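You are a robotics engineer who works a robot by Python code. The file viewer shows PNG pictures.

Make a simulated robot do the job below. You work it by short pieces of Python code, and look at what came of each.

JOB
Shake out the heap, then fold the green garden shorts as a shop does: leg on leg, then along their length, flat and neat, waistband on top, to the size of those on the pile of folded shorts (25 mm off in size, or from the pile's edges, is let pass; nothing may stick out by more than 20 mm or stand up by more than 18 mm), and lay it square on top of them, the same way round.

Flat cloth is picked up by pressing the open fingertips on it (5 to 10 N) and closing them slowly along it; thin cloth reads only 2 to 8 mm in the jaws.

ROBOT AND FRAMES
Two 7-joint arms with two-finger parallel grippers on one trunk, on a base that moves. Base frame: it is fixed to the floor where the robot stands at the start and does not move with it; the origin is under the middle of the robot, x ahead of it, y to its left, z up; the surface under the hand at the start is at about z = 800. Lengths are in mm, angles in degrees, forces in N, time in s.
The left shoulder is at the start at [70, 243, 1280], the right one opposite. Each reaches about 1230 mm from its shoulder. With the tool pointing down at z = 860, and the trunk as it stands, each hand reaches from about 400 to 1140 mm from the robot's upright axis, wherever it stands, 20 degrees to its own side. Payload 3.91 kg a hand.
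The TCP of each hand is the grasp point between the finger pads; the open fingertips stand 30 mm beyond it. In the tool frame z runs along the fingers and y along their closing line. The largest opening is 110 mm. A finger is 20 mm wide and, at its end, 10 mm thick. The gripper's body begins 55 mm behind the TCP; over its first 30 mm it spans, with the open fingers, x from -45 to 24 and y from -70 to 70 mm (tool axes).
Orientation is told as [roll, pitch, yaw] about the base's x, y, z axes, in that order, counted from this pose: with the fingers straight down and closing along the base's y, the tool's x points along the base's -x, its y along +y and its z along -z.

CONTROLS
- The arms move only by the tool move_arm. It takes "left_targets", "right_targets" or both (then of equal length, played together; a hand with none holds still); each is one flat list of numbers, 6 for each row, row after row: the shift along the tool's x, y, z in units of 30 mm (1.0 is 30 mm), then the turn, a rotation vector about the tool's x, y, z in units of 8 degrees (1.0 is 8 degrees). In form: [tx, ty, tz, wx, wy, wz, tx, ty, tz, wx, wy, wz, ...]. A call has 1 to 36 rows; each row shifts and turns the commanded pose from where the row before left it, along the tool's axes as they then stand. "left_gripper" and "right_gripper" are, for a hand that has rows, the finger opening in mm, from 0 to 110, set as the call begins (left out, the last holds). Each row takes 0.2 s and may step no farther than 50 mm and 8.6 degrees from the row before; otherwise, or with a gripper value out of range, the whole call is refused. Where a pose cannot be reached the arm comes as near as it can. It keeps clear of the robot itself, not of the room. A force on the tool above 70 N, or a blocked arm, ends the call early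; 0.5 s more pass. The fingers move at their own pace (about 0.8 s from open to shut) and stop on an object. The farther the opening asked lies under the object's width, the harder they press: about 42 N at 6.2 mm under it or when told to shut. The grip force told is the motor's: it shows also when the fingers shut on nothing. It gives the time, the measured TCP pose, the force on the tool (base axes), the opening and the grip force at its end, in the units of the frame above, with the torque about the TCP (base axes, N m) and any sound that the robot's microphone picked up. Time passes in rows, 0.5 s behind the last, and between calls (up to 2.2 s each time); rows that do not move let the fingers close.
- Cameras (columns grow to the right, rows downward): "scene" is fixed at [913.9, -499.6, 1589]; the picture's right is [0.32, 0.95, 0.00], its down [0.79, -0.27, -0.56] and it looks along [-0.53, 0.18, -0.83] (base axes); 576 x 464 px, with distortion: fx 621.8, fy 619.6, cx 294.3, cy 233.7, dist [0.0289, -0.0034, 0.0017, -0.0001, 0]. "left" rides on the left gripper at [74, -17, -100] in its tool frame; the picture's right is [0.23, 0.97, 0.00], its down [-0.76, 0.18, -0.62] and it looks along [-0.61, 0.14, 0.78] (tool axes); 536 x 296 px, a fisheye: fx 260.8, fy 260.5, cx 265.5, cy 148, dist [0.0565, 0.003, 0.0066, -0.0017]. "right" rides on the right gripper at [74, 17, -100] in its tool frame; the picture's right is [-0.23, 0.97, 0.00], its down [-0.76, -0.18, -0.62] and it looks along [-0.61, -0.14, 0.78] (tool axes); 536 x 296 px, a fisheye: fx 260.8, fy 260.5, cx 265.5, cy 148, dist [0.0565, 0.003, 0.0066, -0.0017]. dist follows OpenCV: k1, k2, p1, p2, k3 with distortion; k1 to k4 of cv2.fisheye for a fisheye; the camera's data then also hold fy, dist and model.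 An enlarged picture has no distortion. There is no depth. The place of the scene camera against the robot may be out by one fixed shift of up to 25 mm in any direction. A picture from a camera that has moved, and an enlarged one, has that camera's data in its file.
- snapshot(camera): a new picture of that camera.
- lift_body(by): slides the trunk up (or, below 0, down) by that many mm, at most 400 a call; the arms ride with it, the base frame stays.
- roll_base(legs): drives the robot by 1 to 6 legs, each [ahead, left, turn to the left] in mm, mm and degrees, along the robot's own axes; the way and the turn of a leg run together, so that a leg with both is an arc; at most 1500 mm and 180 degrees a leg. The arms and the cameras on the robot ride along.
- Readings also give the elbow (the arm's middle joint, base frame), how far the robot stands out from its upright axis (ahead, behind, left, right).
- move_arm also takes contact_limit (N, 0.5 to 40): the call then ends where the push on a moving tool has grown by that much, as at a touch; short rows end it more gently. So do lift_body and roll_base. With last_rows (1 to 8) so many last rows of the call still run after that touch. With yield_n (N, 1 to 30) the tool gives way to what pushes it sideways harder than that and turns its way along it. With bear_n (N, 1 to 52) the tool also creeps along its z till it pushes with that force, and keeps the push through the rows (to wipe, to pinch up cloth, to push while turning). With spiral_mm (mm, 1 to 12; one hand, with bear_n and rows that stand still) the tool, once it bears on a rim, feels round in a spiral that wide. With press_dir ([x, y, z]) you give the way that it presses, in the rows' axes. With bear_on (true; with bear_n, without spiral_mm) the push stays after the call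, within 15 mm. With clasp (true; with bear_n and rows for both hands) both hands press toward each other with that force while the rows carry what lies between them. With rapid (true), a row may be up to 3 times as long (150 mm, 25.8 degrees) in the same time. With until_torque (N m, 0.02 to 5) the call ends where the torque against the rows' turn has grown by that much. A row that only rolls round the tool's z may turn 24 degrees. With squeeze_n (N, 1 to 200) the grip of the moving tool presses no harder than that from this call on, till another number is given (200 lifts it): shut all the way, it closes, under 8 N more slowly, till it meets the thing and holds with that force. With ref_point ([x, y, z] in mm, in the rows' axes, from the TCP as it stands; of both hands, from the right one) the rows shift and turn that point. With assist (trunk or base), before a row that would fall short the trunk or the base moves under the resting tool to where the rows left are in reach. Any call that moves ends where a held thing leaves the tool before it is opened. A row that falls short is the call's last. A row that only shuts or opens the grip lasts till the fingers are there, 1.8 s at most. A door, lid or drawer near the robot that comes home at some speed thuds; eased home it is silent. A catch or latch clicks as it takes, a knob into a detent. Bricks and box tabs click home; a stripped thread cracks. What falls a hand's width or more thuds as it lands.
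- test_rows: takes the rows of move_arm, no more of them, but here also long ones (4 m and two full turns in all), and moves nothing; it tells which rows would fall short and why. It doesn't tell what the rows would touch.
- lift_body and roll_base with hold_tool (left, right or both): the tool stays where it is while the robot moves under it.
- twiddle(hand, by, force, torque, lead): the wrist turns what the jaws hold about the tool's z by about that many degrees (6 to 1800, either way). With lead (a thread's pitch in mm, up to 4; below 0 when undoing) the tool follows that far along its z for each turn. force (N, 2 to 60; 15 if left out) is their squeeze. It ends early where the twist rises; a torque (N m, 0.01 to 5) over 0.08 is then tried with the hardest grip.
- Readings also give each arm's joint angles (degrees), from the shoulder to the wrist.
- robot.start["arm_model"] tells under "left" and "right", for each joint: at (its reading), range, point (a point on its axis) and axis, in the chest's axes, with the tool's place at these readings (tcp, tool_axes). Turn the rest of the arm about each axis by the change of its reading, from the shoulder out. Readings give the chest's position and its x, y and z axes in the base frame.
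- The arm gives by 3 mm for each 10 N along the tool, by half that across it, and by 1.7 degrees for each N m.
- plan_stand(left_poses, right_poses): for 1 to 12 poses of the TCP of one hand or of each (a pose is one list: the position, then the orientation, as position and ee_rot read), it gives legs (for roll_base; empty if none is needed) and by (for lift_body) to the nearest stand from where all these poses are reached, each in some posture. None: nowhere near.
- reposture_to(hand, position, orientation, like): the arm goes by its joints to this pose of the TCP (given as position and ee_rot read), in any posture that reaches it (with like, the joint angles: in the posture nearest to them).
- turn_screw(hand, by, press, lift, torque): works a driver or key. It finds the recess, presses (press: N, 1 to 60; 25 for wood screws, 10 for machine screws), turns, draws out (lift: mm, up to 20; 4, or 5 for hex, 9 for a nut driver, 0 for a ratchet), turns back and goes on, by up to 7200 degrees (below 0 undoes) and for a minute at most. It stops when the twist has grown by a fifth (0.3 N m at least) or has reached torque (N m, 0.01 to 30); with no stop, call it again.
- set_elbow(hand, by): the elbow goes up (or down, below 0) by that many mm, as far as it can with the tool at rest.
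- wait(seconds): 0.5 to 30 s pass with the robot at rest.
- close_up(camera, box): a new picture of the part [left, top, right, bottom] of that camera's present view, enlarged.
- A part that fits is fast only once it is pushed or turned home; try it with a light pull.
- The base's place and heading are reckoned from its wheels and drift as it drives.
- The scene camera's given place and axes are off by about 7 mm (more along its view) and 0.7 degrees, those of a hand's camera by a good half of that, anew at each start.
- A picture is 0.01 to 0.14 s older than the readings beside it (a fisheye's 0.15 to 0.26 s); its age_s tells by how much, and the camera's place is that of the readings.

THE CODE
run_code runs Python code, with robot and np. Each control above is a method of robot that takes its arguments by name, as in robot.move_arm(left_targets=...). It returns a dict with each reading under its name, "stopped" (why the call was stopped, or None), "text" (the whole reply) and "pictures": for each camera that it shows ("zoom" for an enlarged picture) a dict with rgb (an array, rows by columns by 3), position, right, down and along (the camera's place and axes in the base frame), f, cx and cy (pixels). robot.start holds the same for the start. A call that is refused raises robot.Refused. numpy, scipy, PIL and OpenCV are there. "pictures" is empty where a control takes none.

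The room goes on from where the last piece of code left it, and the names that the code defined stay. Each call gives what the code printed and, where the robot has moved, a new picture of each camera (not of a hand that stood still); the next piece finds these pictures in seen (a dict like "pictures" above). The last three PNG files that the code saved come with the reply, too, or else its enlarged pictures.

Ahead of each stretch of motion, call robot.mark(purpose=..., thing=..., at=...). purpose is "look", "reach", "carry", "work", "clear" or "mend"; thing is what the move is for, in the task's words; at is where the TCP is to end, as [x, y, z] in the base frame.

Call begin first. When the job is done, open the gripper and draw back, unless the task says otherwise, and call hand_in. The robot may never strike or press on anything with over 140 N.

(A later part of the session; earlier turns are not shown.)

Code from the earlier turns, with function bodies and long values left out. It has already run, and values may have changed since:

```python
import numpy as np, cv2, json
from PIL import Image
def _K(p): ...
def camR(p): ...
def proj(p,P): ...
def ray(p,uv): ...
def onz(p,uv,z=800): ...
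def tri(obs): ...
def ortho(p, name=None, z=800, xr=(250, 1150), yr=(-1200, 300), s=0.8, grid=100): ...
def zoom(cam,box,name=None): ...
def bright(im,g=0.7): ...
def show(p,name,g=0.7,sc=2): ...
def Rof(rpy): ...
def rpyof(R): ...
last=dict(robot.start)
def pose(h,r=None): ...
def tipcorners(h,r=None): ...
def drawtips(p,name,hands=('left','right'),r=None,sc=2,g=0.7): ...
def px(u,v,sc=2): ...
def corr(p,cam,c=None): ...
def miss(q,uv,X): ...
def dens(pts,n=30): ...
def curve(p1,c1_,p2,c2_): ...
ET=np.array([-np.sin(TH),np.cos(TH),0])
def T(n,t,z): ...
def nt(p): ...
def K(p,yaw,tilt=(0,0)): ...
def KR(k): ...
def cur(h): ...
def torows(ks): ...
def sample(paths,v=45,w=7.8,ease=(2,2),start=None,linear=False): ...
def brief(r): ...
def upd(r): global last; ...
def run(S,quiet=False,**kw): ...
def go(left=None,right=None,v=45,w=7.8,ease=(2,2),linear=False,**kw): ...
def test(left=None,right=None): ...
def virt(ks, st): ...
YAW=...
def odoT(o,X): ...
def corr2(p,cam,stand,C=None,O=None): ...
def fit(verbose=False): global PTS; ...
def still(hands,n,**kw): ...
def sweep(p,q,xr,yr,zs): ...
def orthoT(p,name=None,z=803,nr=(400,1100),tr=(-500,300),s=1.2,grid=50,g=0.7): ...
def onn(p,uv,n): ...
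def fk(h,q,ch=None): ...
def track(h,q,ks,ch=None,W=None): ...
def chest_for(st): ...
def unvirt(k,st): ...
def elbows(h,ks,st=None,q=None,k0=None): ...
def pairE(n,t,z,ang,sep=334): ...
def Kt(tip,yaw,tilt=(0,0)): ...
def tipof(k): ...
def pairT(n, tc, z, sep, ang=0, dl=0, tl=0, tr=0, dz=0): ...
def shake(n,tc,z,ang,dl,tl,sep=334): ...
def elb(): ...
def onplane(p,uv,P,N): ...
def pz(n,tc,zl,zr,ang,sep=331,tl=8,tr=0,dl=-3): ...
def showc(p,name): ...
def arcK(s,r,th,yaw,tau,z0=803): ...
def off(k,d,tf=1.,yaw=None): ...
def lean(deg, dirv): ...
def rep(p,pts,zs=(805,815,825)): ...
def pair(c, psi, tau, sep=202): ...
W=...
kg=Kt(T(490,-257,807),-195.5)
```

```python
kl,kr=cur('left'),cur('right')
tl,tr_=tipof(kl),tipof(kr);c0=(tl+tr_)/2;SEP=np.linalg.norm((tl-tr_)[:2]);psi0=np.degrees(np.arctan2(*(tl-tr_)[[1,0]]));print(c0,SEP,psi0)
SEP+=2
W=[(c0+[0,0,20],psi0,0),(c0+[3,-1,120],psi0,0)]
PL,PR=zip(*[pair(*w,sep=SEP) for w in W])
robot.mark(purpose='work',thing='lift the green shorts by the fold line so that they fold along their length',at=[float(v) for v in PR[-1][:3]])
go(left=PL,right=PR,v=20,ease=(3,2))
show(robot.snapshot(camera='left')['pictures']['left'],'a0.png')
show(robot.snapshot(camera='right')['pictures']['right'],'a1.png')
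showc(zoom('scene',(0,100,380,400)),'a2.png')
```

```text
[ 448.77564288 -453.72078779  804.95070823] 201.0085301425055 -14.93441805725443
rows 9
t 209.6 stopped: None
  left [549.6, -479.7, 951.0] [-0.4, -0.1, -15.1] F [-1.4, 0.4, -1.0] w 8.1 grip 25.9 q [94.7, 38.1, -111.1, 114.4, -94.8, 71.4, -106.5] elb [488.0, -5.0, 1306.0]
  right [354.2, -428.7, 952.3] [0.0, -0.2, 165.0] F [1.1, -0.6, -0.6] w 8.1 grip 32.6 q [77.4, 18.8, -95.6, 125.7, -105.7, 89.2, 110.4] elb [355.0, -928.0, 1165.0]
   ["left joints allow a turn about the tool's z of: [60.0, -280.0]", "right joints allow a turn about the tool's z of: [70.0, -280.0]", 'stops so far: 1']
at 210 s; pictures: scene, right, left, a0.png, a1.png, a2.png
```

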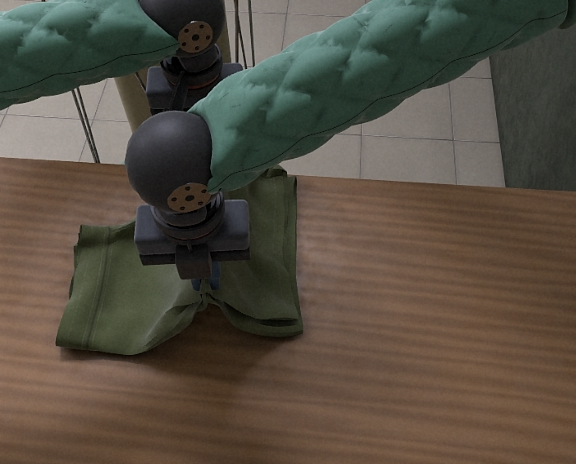

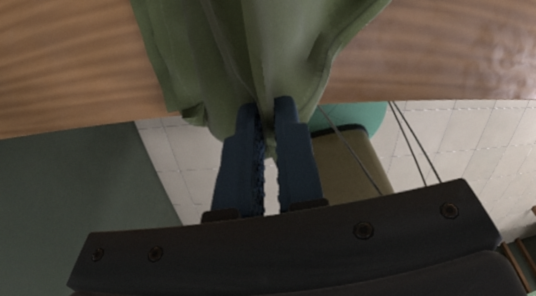

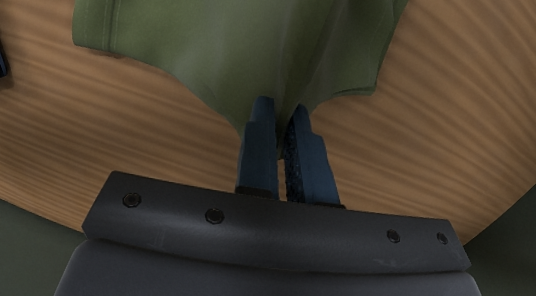

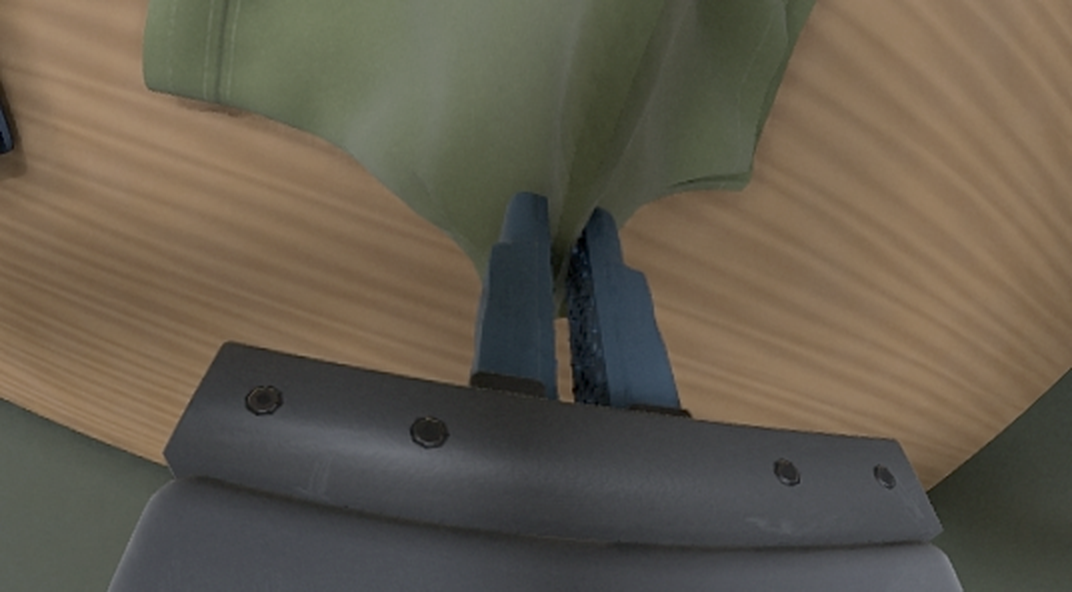

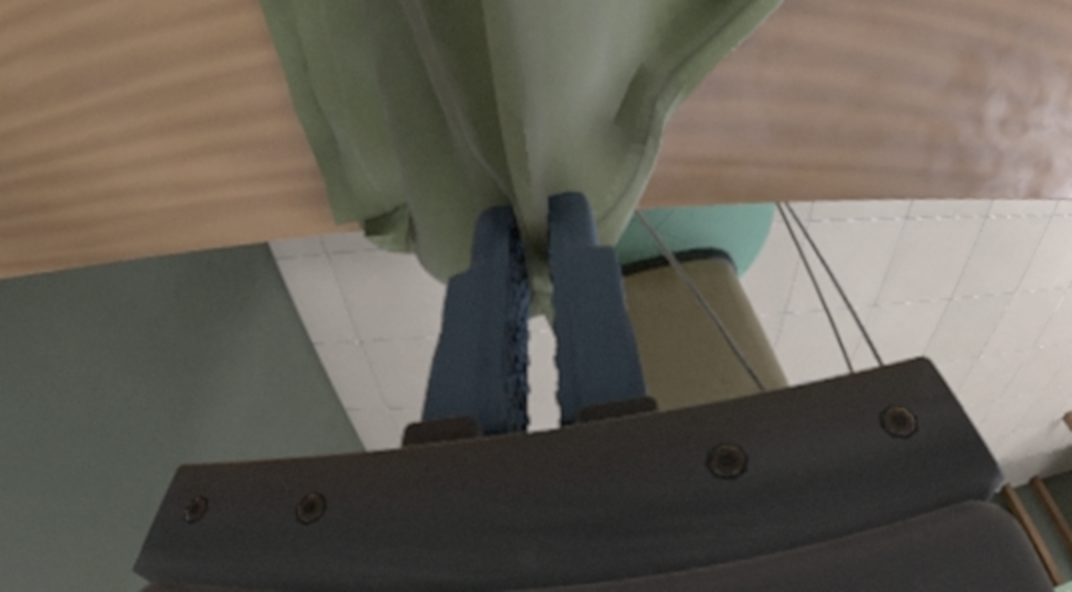

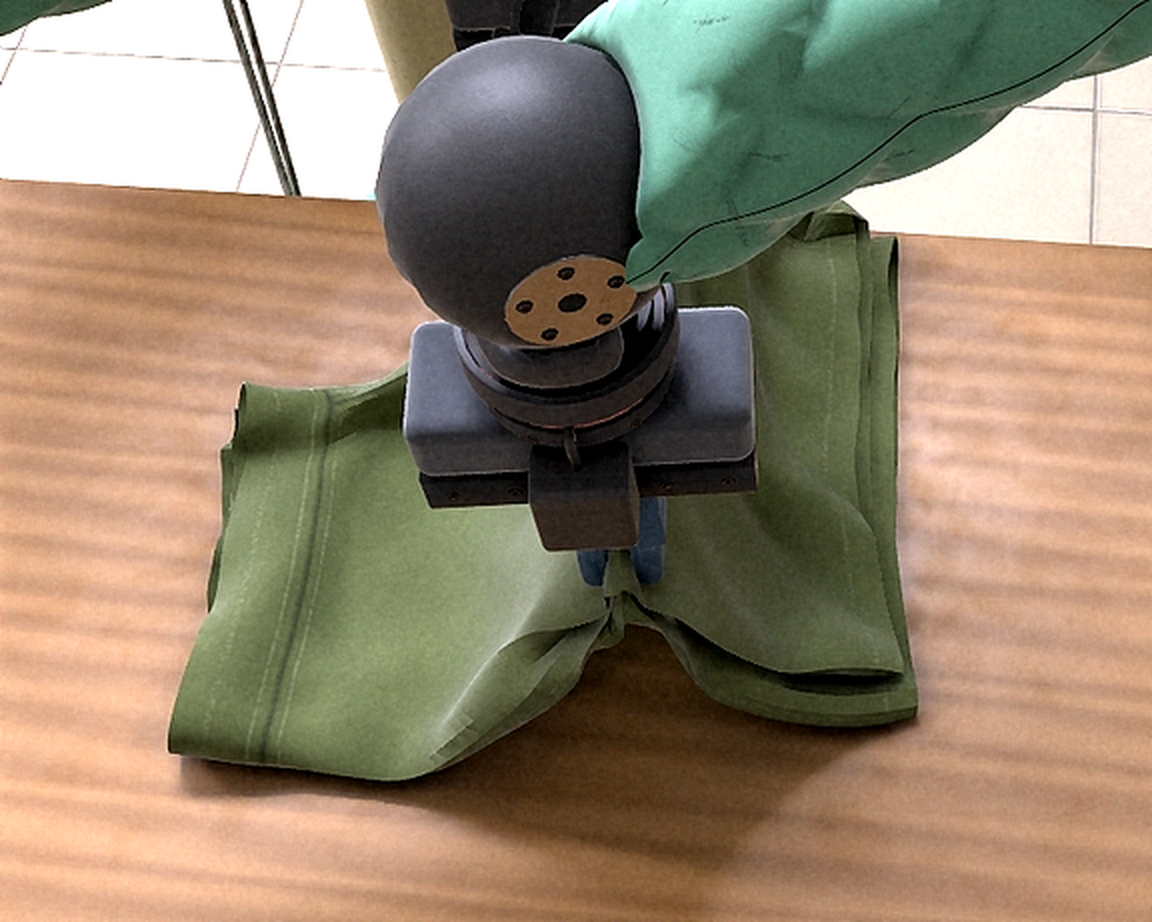

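```python
W=[(c0+[8,0,200],psi0+1,0),(c0+[20,-8,290],-8,0)]
PL,PR=zip(*[pair(*w,sep=SEP) for w in W])
r=test(left=PL,right=PR);print(elbows('left',PL))
if 'every row' in r['text']:
    robot.mark(purpose='work',thing='lift the green shorts by the fold line so that they fold along their length',at=[float(v) for v in PR[-1][:3]])
    go(left=PL,right=PR,v=22,ease=(2,3))
    show(robot.snapshot(camera='left')['pictures']['left'],'a0.png')
    show(robot.snapshot(camera='right')['pictures']['right'],'a1.png')
    showc(zoom('scene',(0,100,380,400)),'a2.png')
```

```text
every row is in reach
[(195, 1341), (198, 1384)]
rows 11
t 212.4 stopped: None
  left [568.8, -476.3, 1126.2] [0.0, -0.1, -7.9] F [-2.3, 0.1, -1.7] w 8.1 grip 25.9 q [105.9, 39.9, -104.3, 114.2, -81.1, 81.4, -103.7] elb [468.0, 13.0, 1391.0]
  right [368.3, -447.7, 1124.5] [0.2, 0.0, 171.9] F [2.2, -0.8, -1.4] w 8.1 grip 32.3 q [88.1, 20.4, -83.2, 127.5, -88.3, 96.2, 103.0] elb [361.0, -944.0, 1267.0]
   ["left joints allow a turn about the tool's z of: [60.0, -290.0]", "right joints allow a turn about the tool's z of: [70.0, -270.0]", 'stops so far: 1']
at 214 s; pictures: scene, right, left, a0.png, a1.png, a2.png
```

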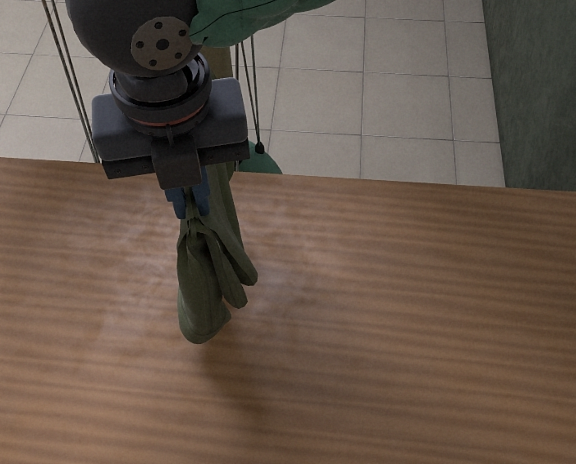

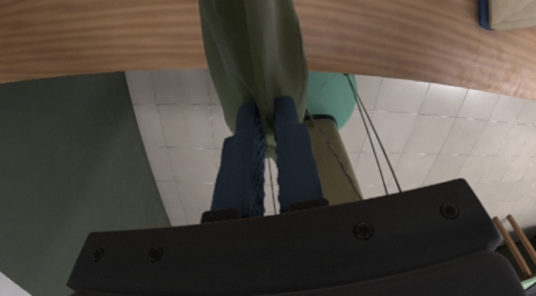

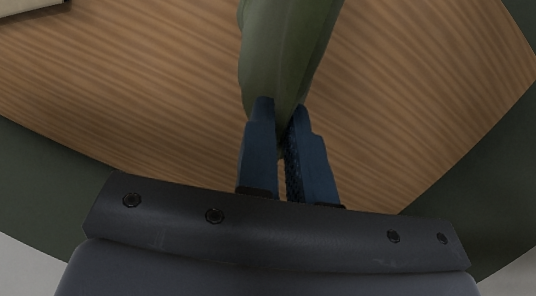

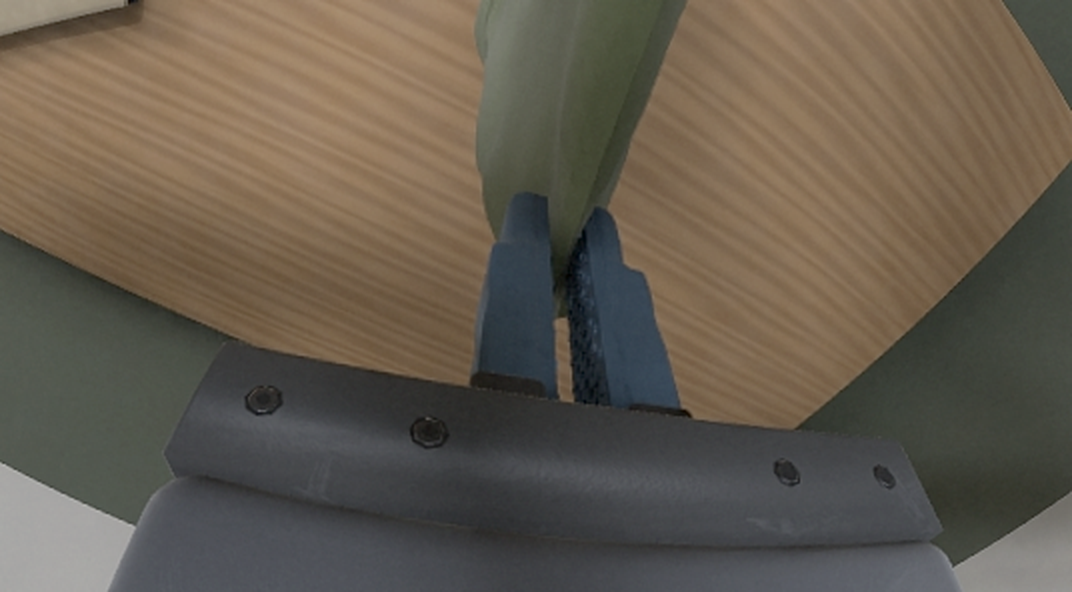

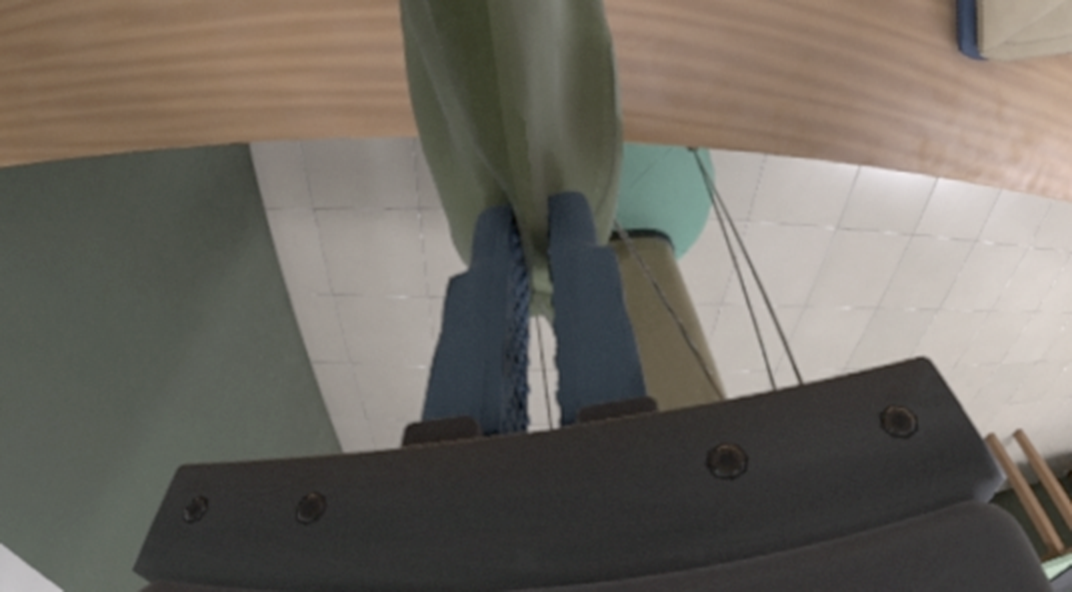

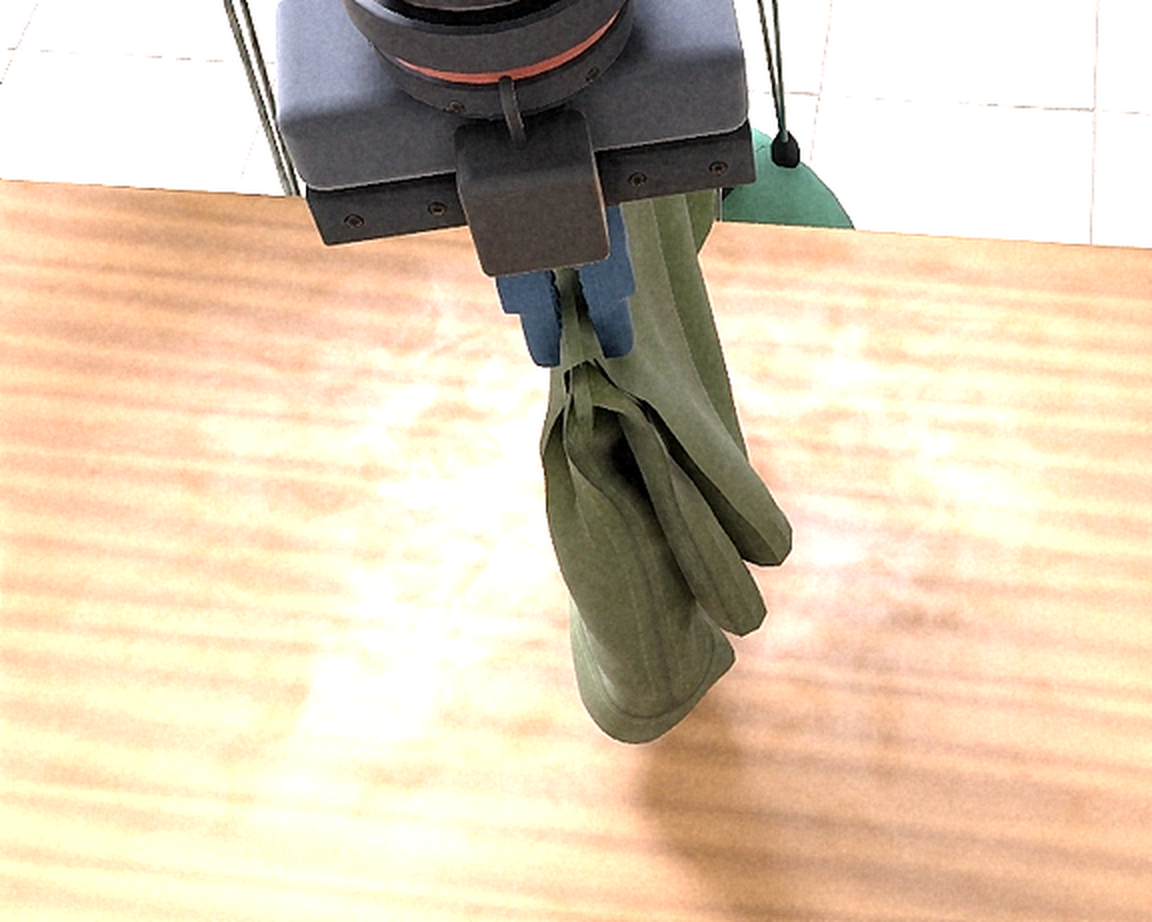

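```python
pL0=corr(seen['left'],'left');pR0=corr(seen['right'],'right')
zL0=zoom('left',(0,0,90,90));zR0=zoom('right',(446,0,536,90))
hd=np.radians(last['robot x, y, heading'][2]);d=-260*ET[:2]
leg=[float(d@[np.cos(hd),np.sin(hd)]),float(d@[-np.sin(hd),np.cos(hd)]),0.];print(leg)
robot.mark(purpose='carry',thing='folded green shorts to the pile',at=[float(v) for v in cur('right')[:3]-260*ET])
r=upd(robot.roll_base(legs=[leg]));brief(r);print(r['robot x, y, heading'])
show(robot.snapshot(camera='left')['pictures']['left'],'a0.png')
show(robot.snapshot(camera='right')['pictures']['right'],'a1.png')
```

```text
[-49.610338797901655, -255.22306769639266, 0.0]
t 218.7 stopped: None
  left [467.3, -715.9, 1125.1] [0.0, 0.1, -7.6] F [-2.5, 0.6, -1.8] w 8.1 grip 26.2 q [105.9, 39.9, -104.4, 114.1, -81.0, 81.6, -103.8] elb [363.0, -230.0, 1391.0]
  right [266.4, -688.2, 1123.8] [0.4, 0.0, 172.2] F [2.4, -0.7, -1.4] w 8.1 grip 32.4 q [88.1, 20.2, -83.3, 127.4, -88.3, 96.2, 103.1] elb [261.0, -1187.0, 1267.0]
   ['stops so far: 1']
[-235.4, -678.2, -11.8]
at 220 s; pictures: scene, right, left, a0.png, a1.png
```

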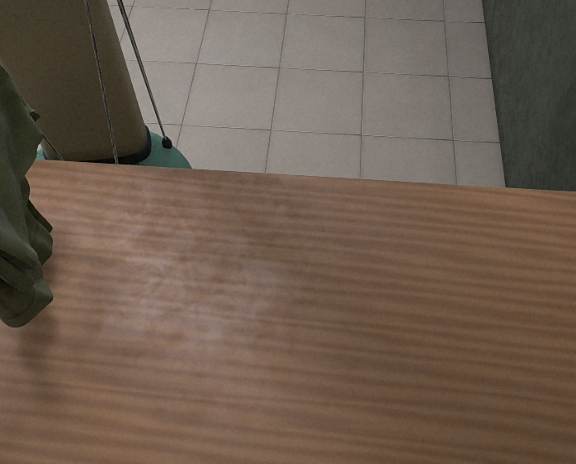

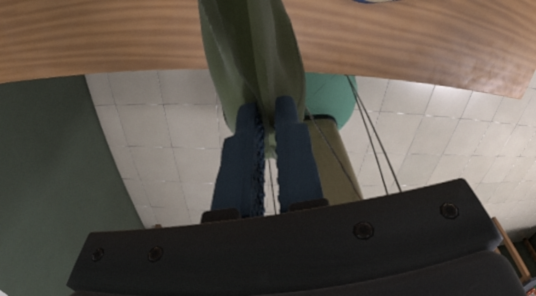

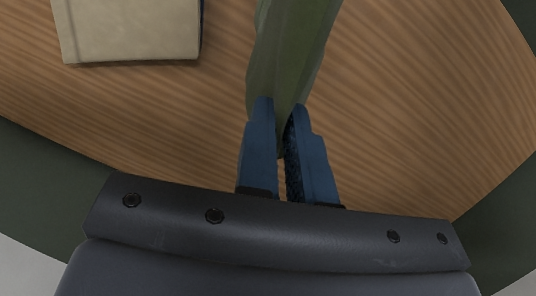

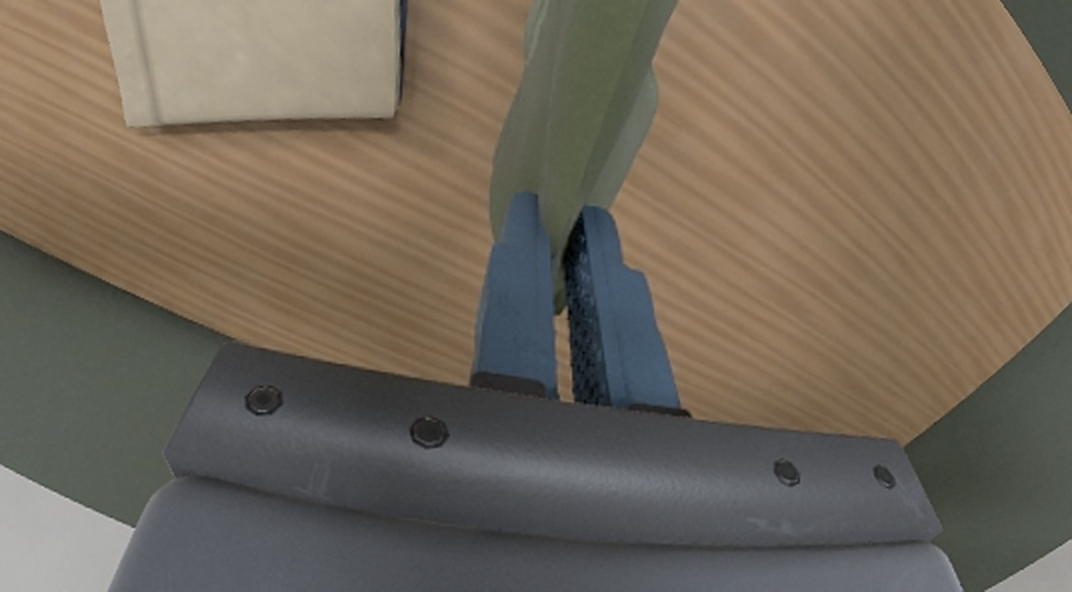

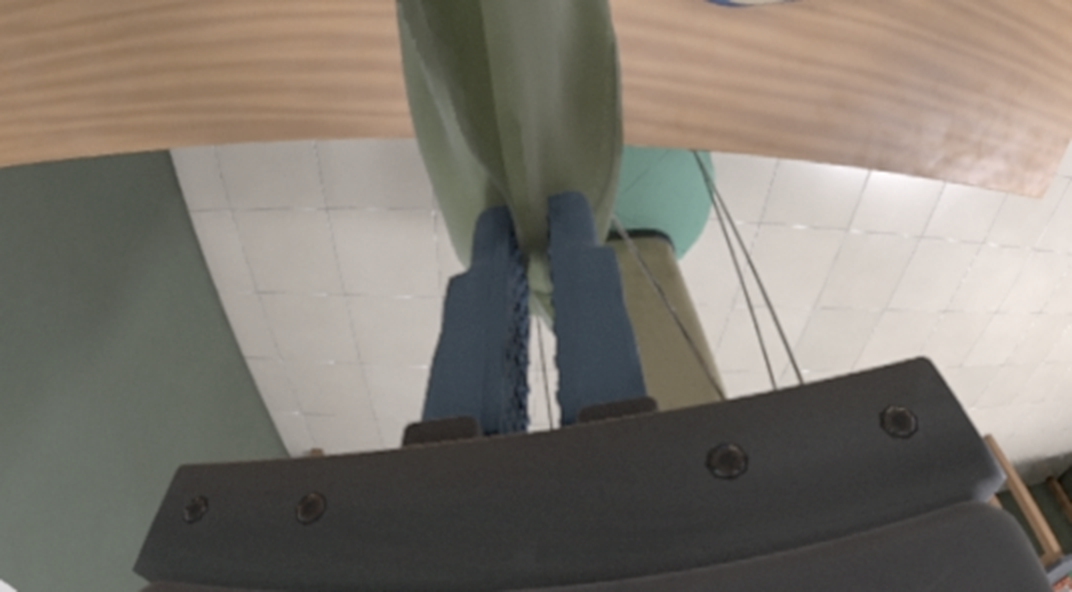

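```python
zp=zoom('left',(35,0,215,100)); show(zp,'a0.png',g=0.8)
zq=zoom('right',(320,0,440,40)); show(zq,'a1.png',g=0.7)
cp=corr(zp,'left');cq=corr(zq,'right')
ortho(cp,'a2.png',821,(200,600),(-1150,-750),2.5,50)
```

```text
at 222 s; pictures: a0.png, a1.png, a2.png
```

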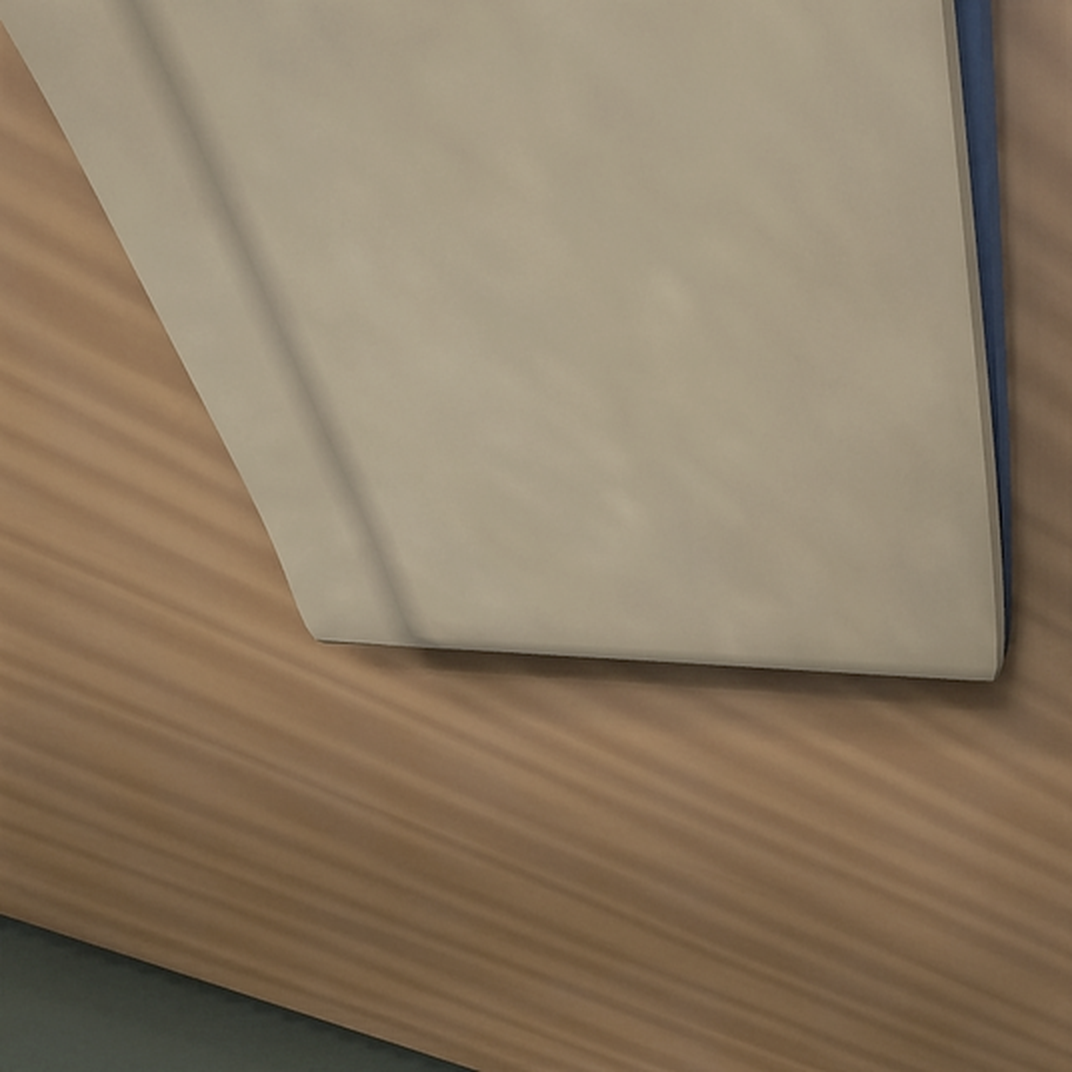

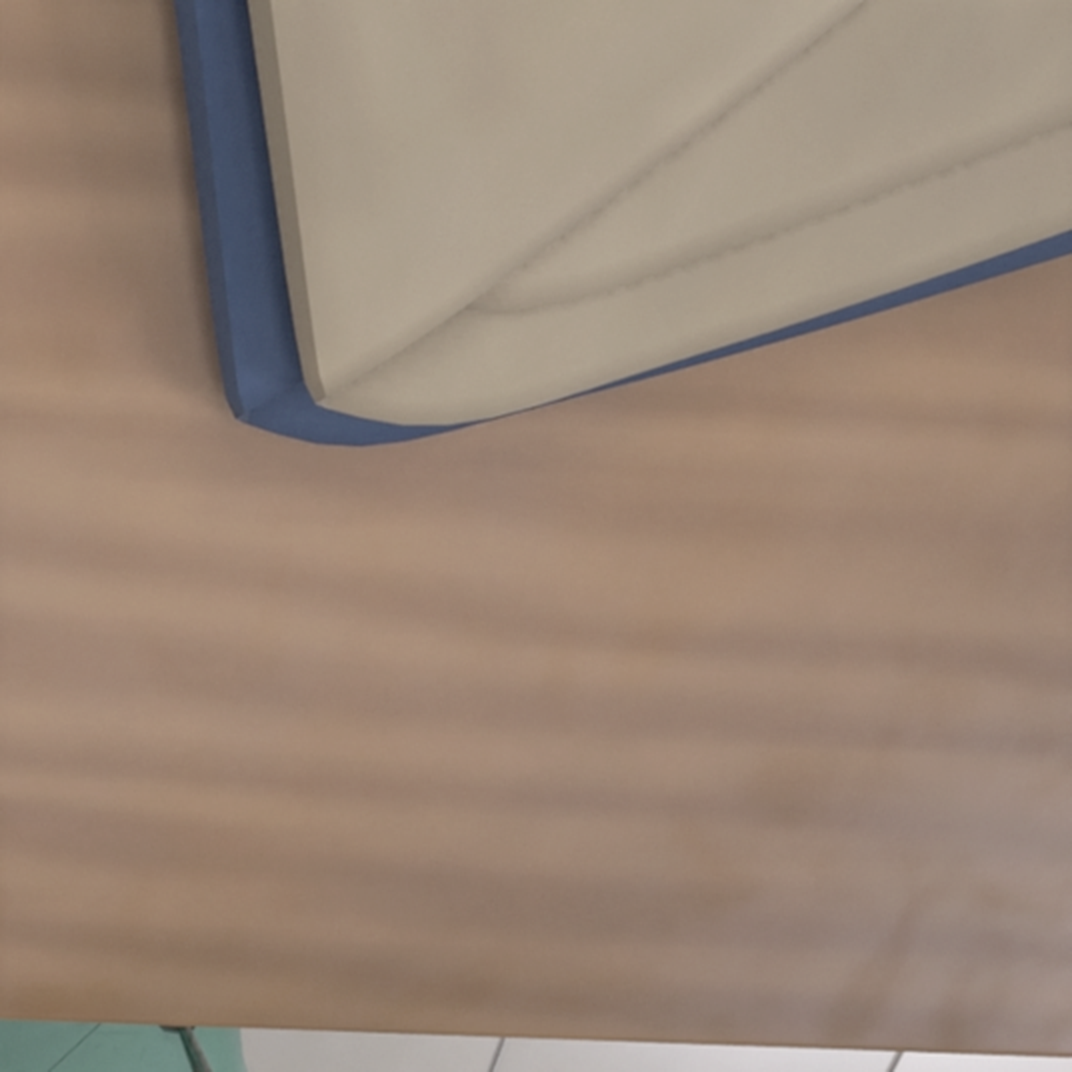

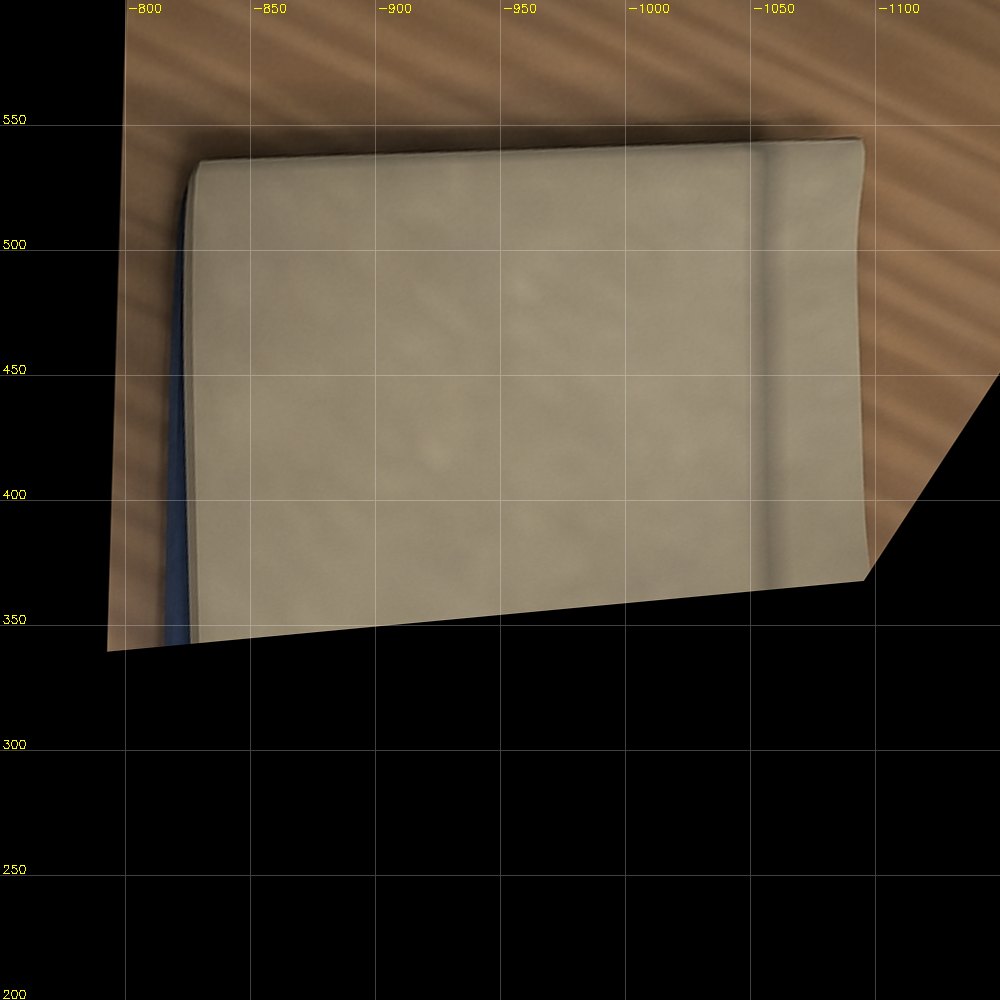

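```python
a=ortho(cp,None,821,(200,600),(-1150,-750),2.5,50);b=ortho(cq,None,818,(200,600),(-1150,-750),2.5,50)
Image.fromarray(np.maximum(a,b)).save('a0.png')
print(onz(cq,px(322,402),819),onz(cq,px(240,418),810),onz(cq,px(1070,232),815))
X,e=tri([(corr(zR0,'right'),[0,0]),(cq,px(322,402))]) if False else (0,0)
show(zR0,'a1.png');show(zL0,'a2.png')
```

```text
[[ 255.87987341 -832.67905139  819.        ]] [[ 257.14966659 -819.61513613  810.        ]] [[ 232.3547254  -968.66933271  815.        ]]
at 222 s; pictures: a0.png, a1.png, a2.png
```

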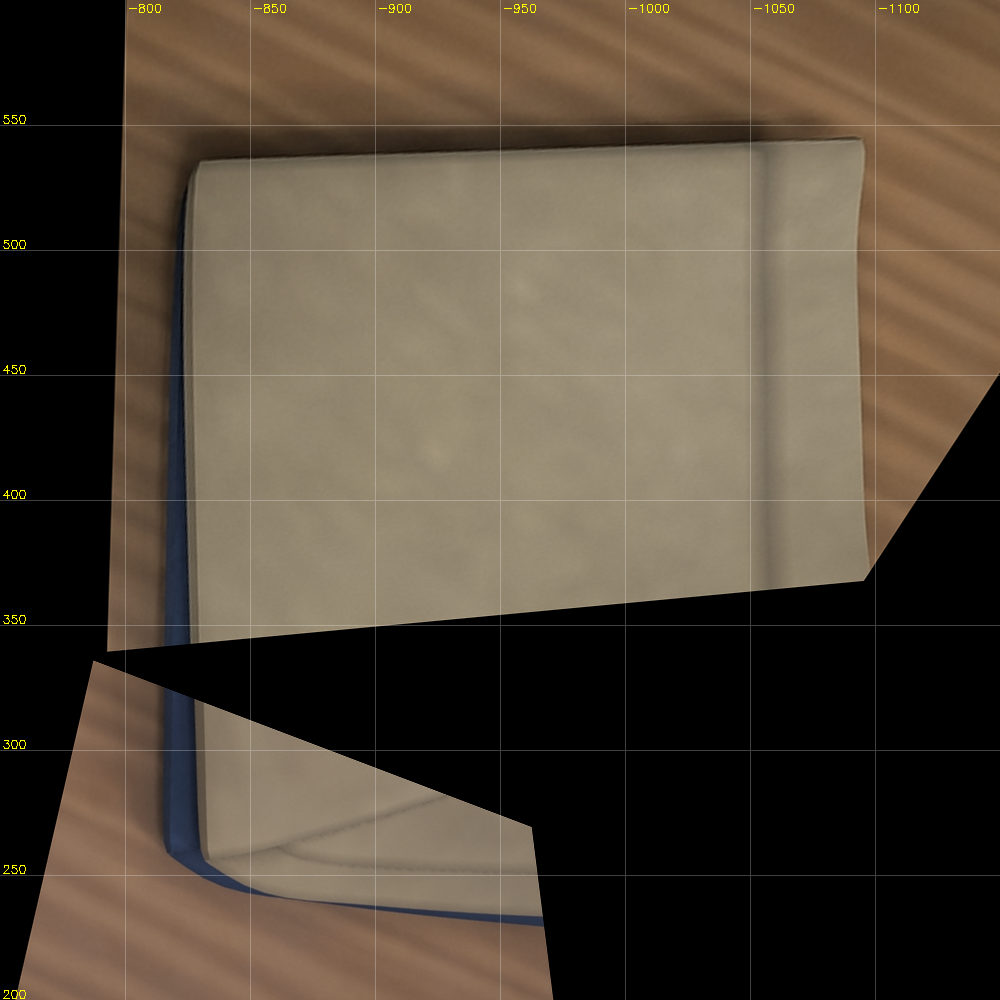

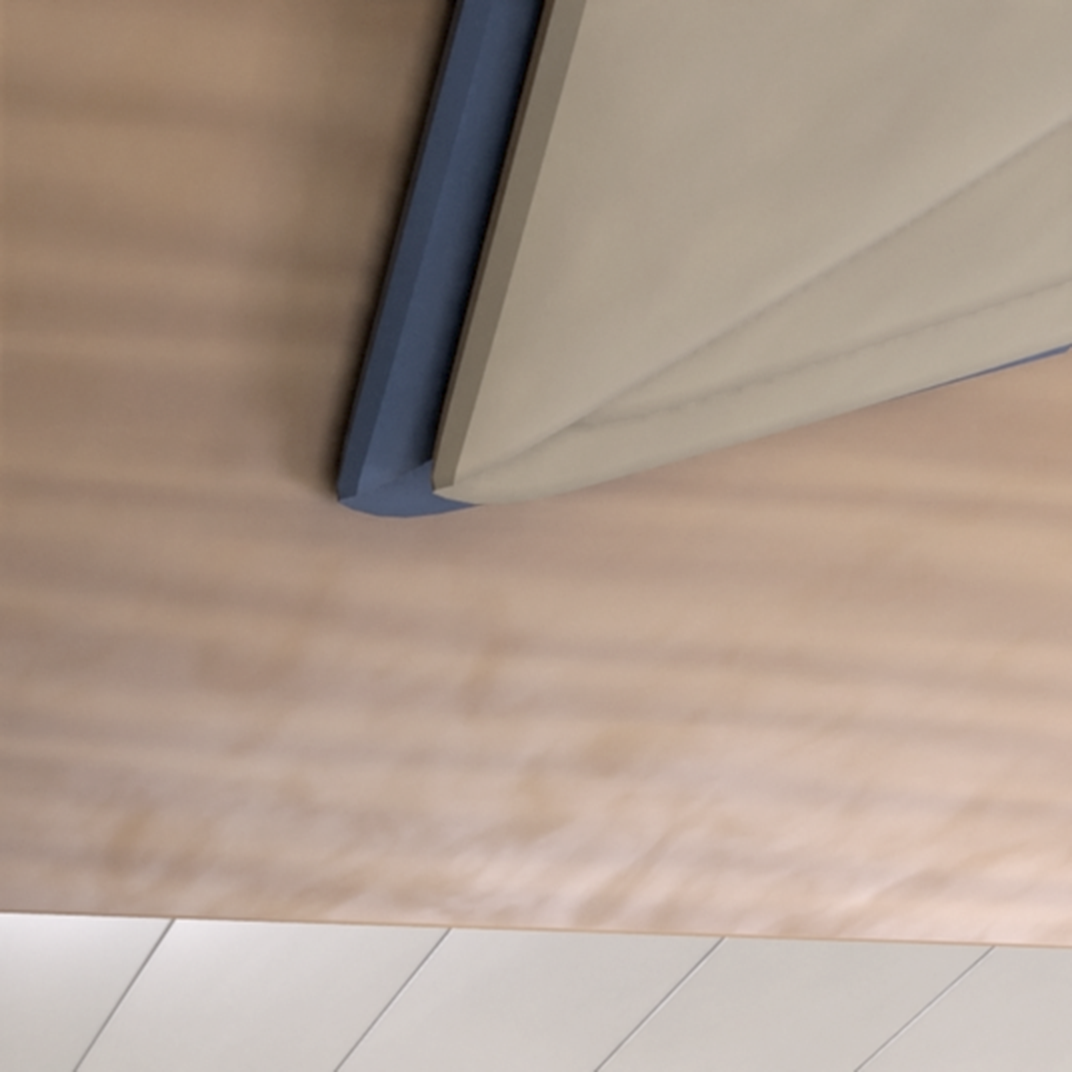

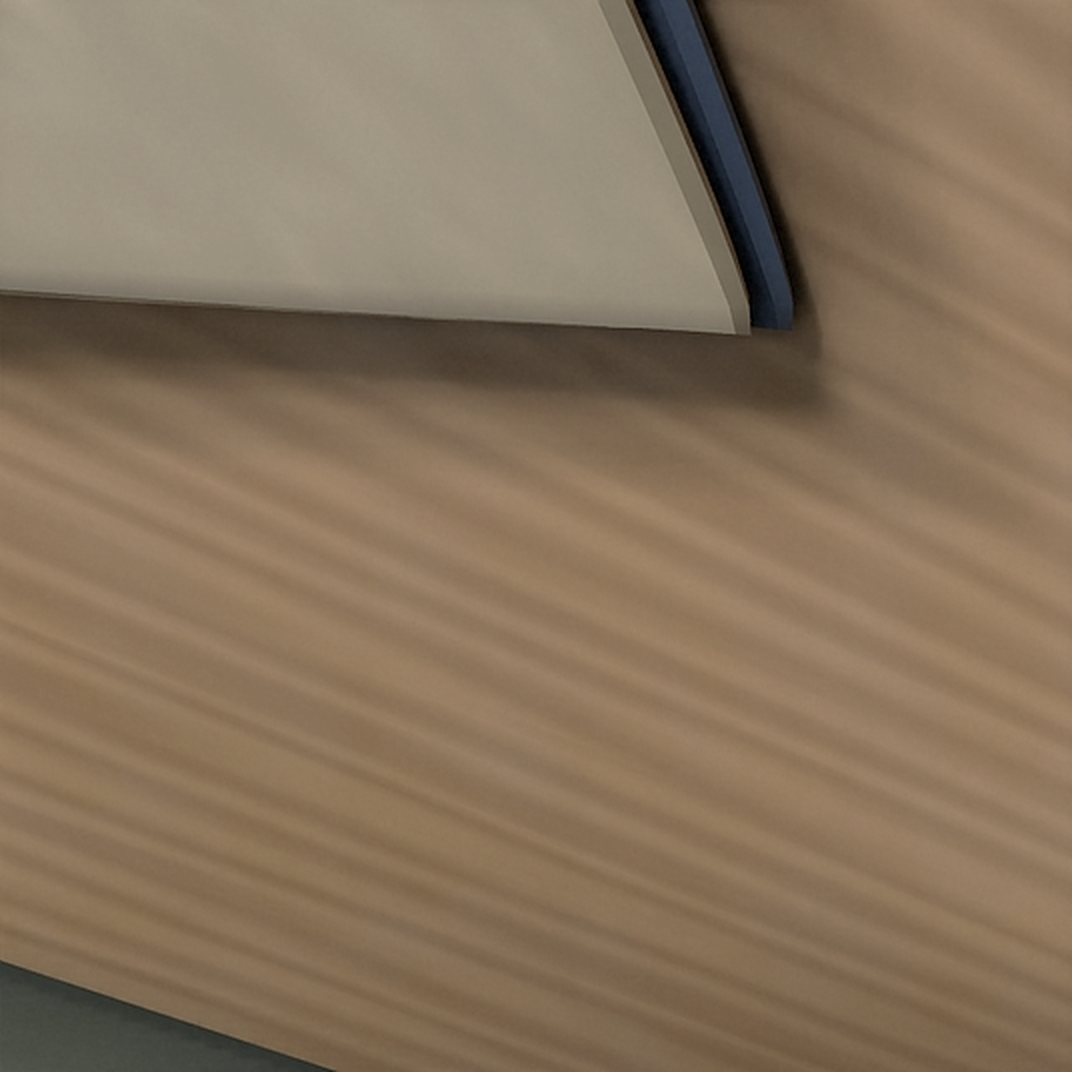

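```python
YAW['left']=-7.6;YAW['right']=-187.8
WA=[((385,-850,1100),-3,2),((402,-1030,1098),0.5,14),((408,-1112,1080),1.5,26)]
WB=[((408,-1104,1035),1.5,35),((406,-1048,986),1.5,42),((404,-978,945),1.5,48)]
WC=[((403,-914,892),1.5,54),((402,-874,856),1.5,58),((401.5,-851,841),1.5,60)]
PL,PR=zip(*[pair(*w,sep=SEP) for w in WA+WB+WC])
r=test(left=PL,right=PR)
if 'every row' in r['text']:
    robot.mark(purpose='carry',thing='folded green shorts to the pile',at=[float(v) for v in PR[-1][:3]])
    go(left=PL[:3],right=PR[:3],v=30,w=4,ease=(4,4))
    show(robot.snapshot(camera='left')['pictures']['left'],'a0.png')
    show(robot.snapshot(camera='right')['pictures']['right'],'a1.png')
```

```text
every row is in reach
rows 19
t 226.4 stopped: None
  left [507.4, -1100.3, 1105.4] [-25.8, 0.1, 1.7] F [-2.1, 0.1, -1.4] w 7.8 grip 24.4 q [94.7, 9.2, -95.9, 83.7, -83.9, 59.3, -92.9] elb [420.0, -517.0, 1322.0]
  right [304.9, -1105.6, 1105.8] [25.8, 0.2, -178.6] F [2.2, -0.2, -1.6] w 7.8 grip 30.7 q [101.0, 57.6, -102.3, 129.3, -102.1, 105.7, 56.7] elb [4.0, -1423.0, 1335.0]
   ["left joints allow a turn about the tool's z of: [70.0, -310.0]", "right joints allow a turn about the tool's z of: [120.0, -230.0]", 'stops so far: 1']
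at 227 s; pictures: scene, right, left, a0.png, a1.png
```

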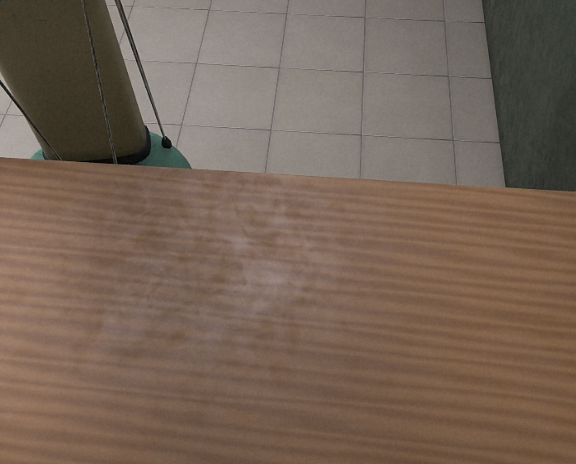

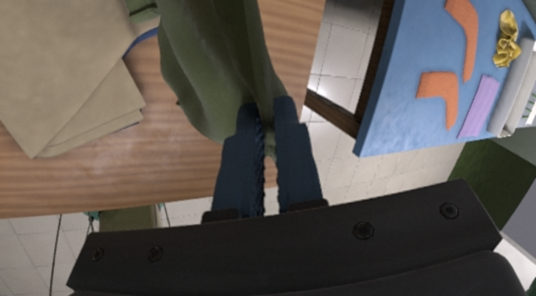

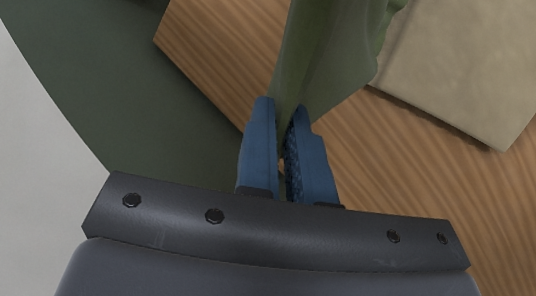

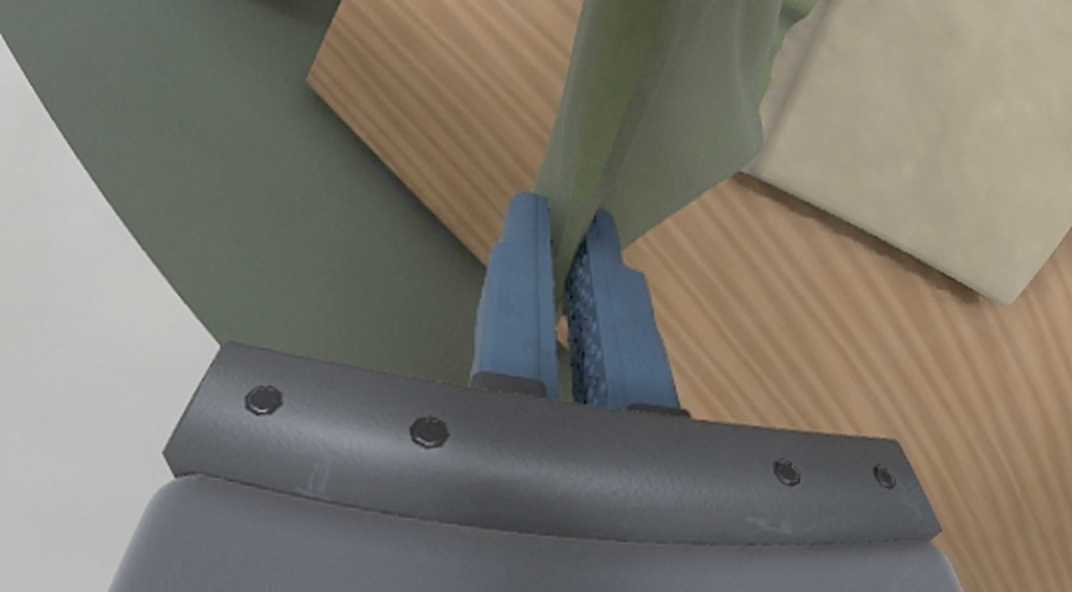

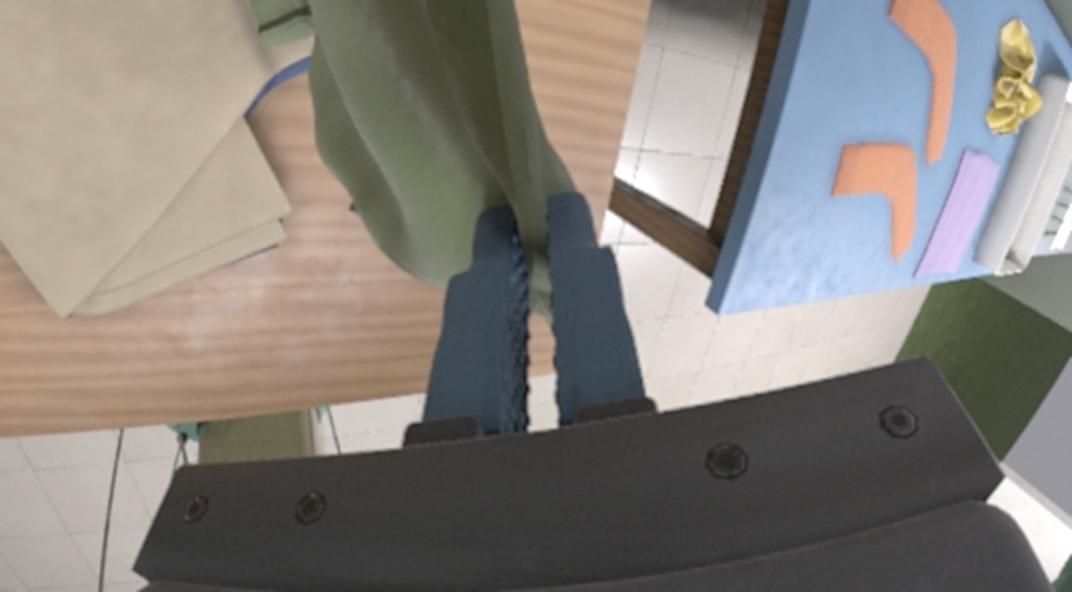

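```python
za=zoom('right',(90,0,270,60)); show(za,'a0.png',g=0.7)
zb=zoom('left',(290,0,470,60)); show(zb,'a1.png',g=0.7)
pRp=corr(robot.snapshot(camera='right')['pictures']['right'],'right')
ortho(pRp,'a2.png',818,(200,600),(-1200,-750),2.4,50)
```

```text
at 228 s; pictures: a0.png, a1.png, a2.png
```

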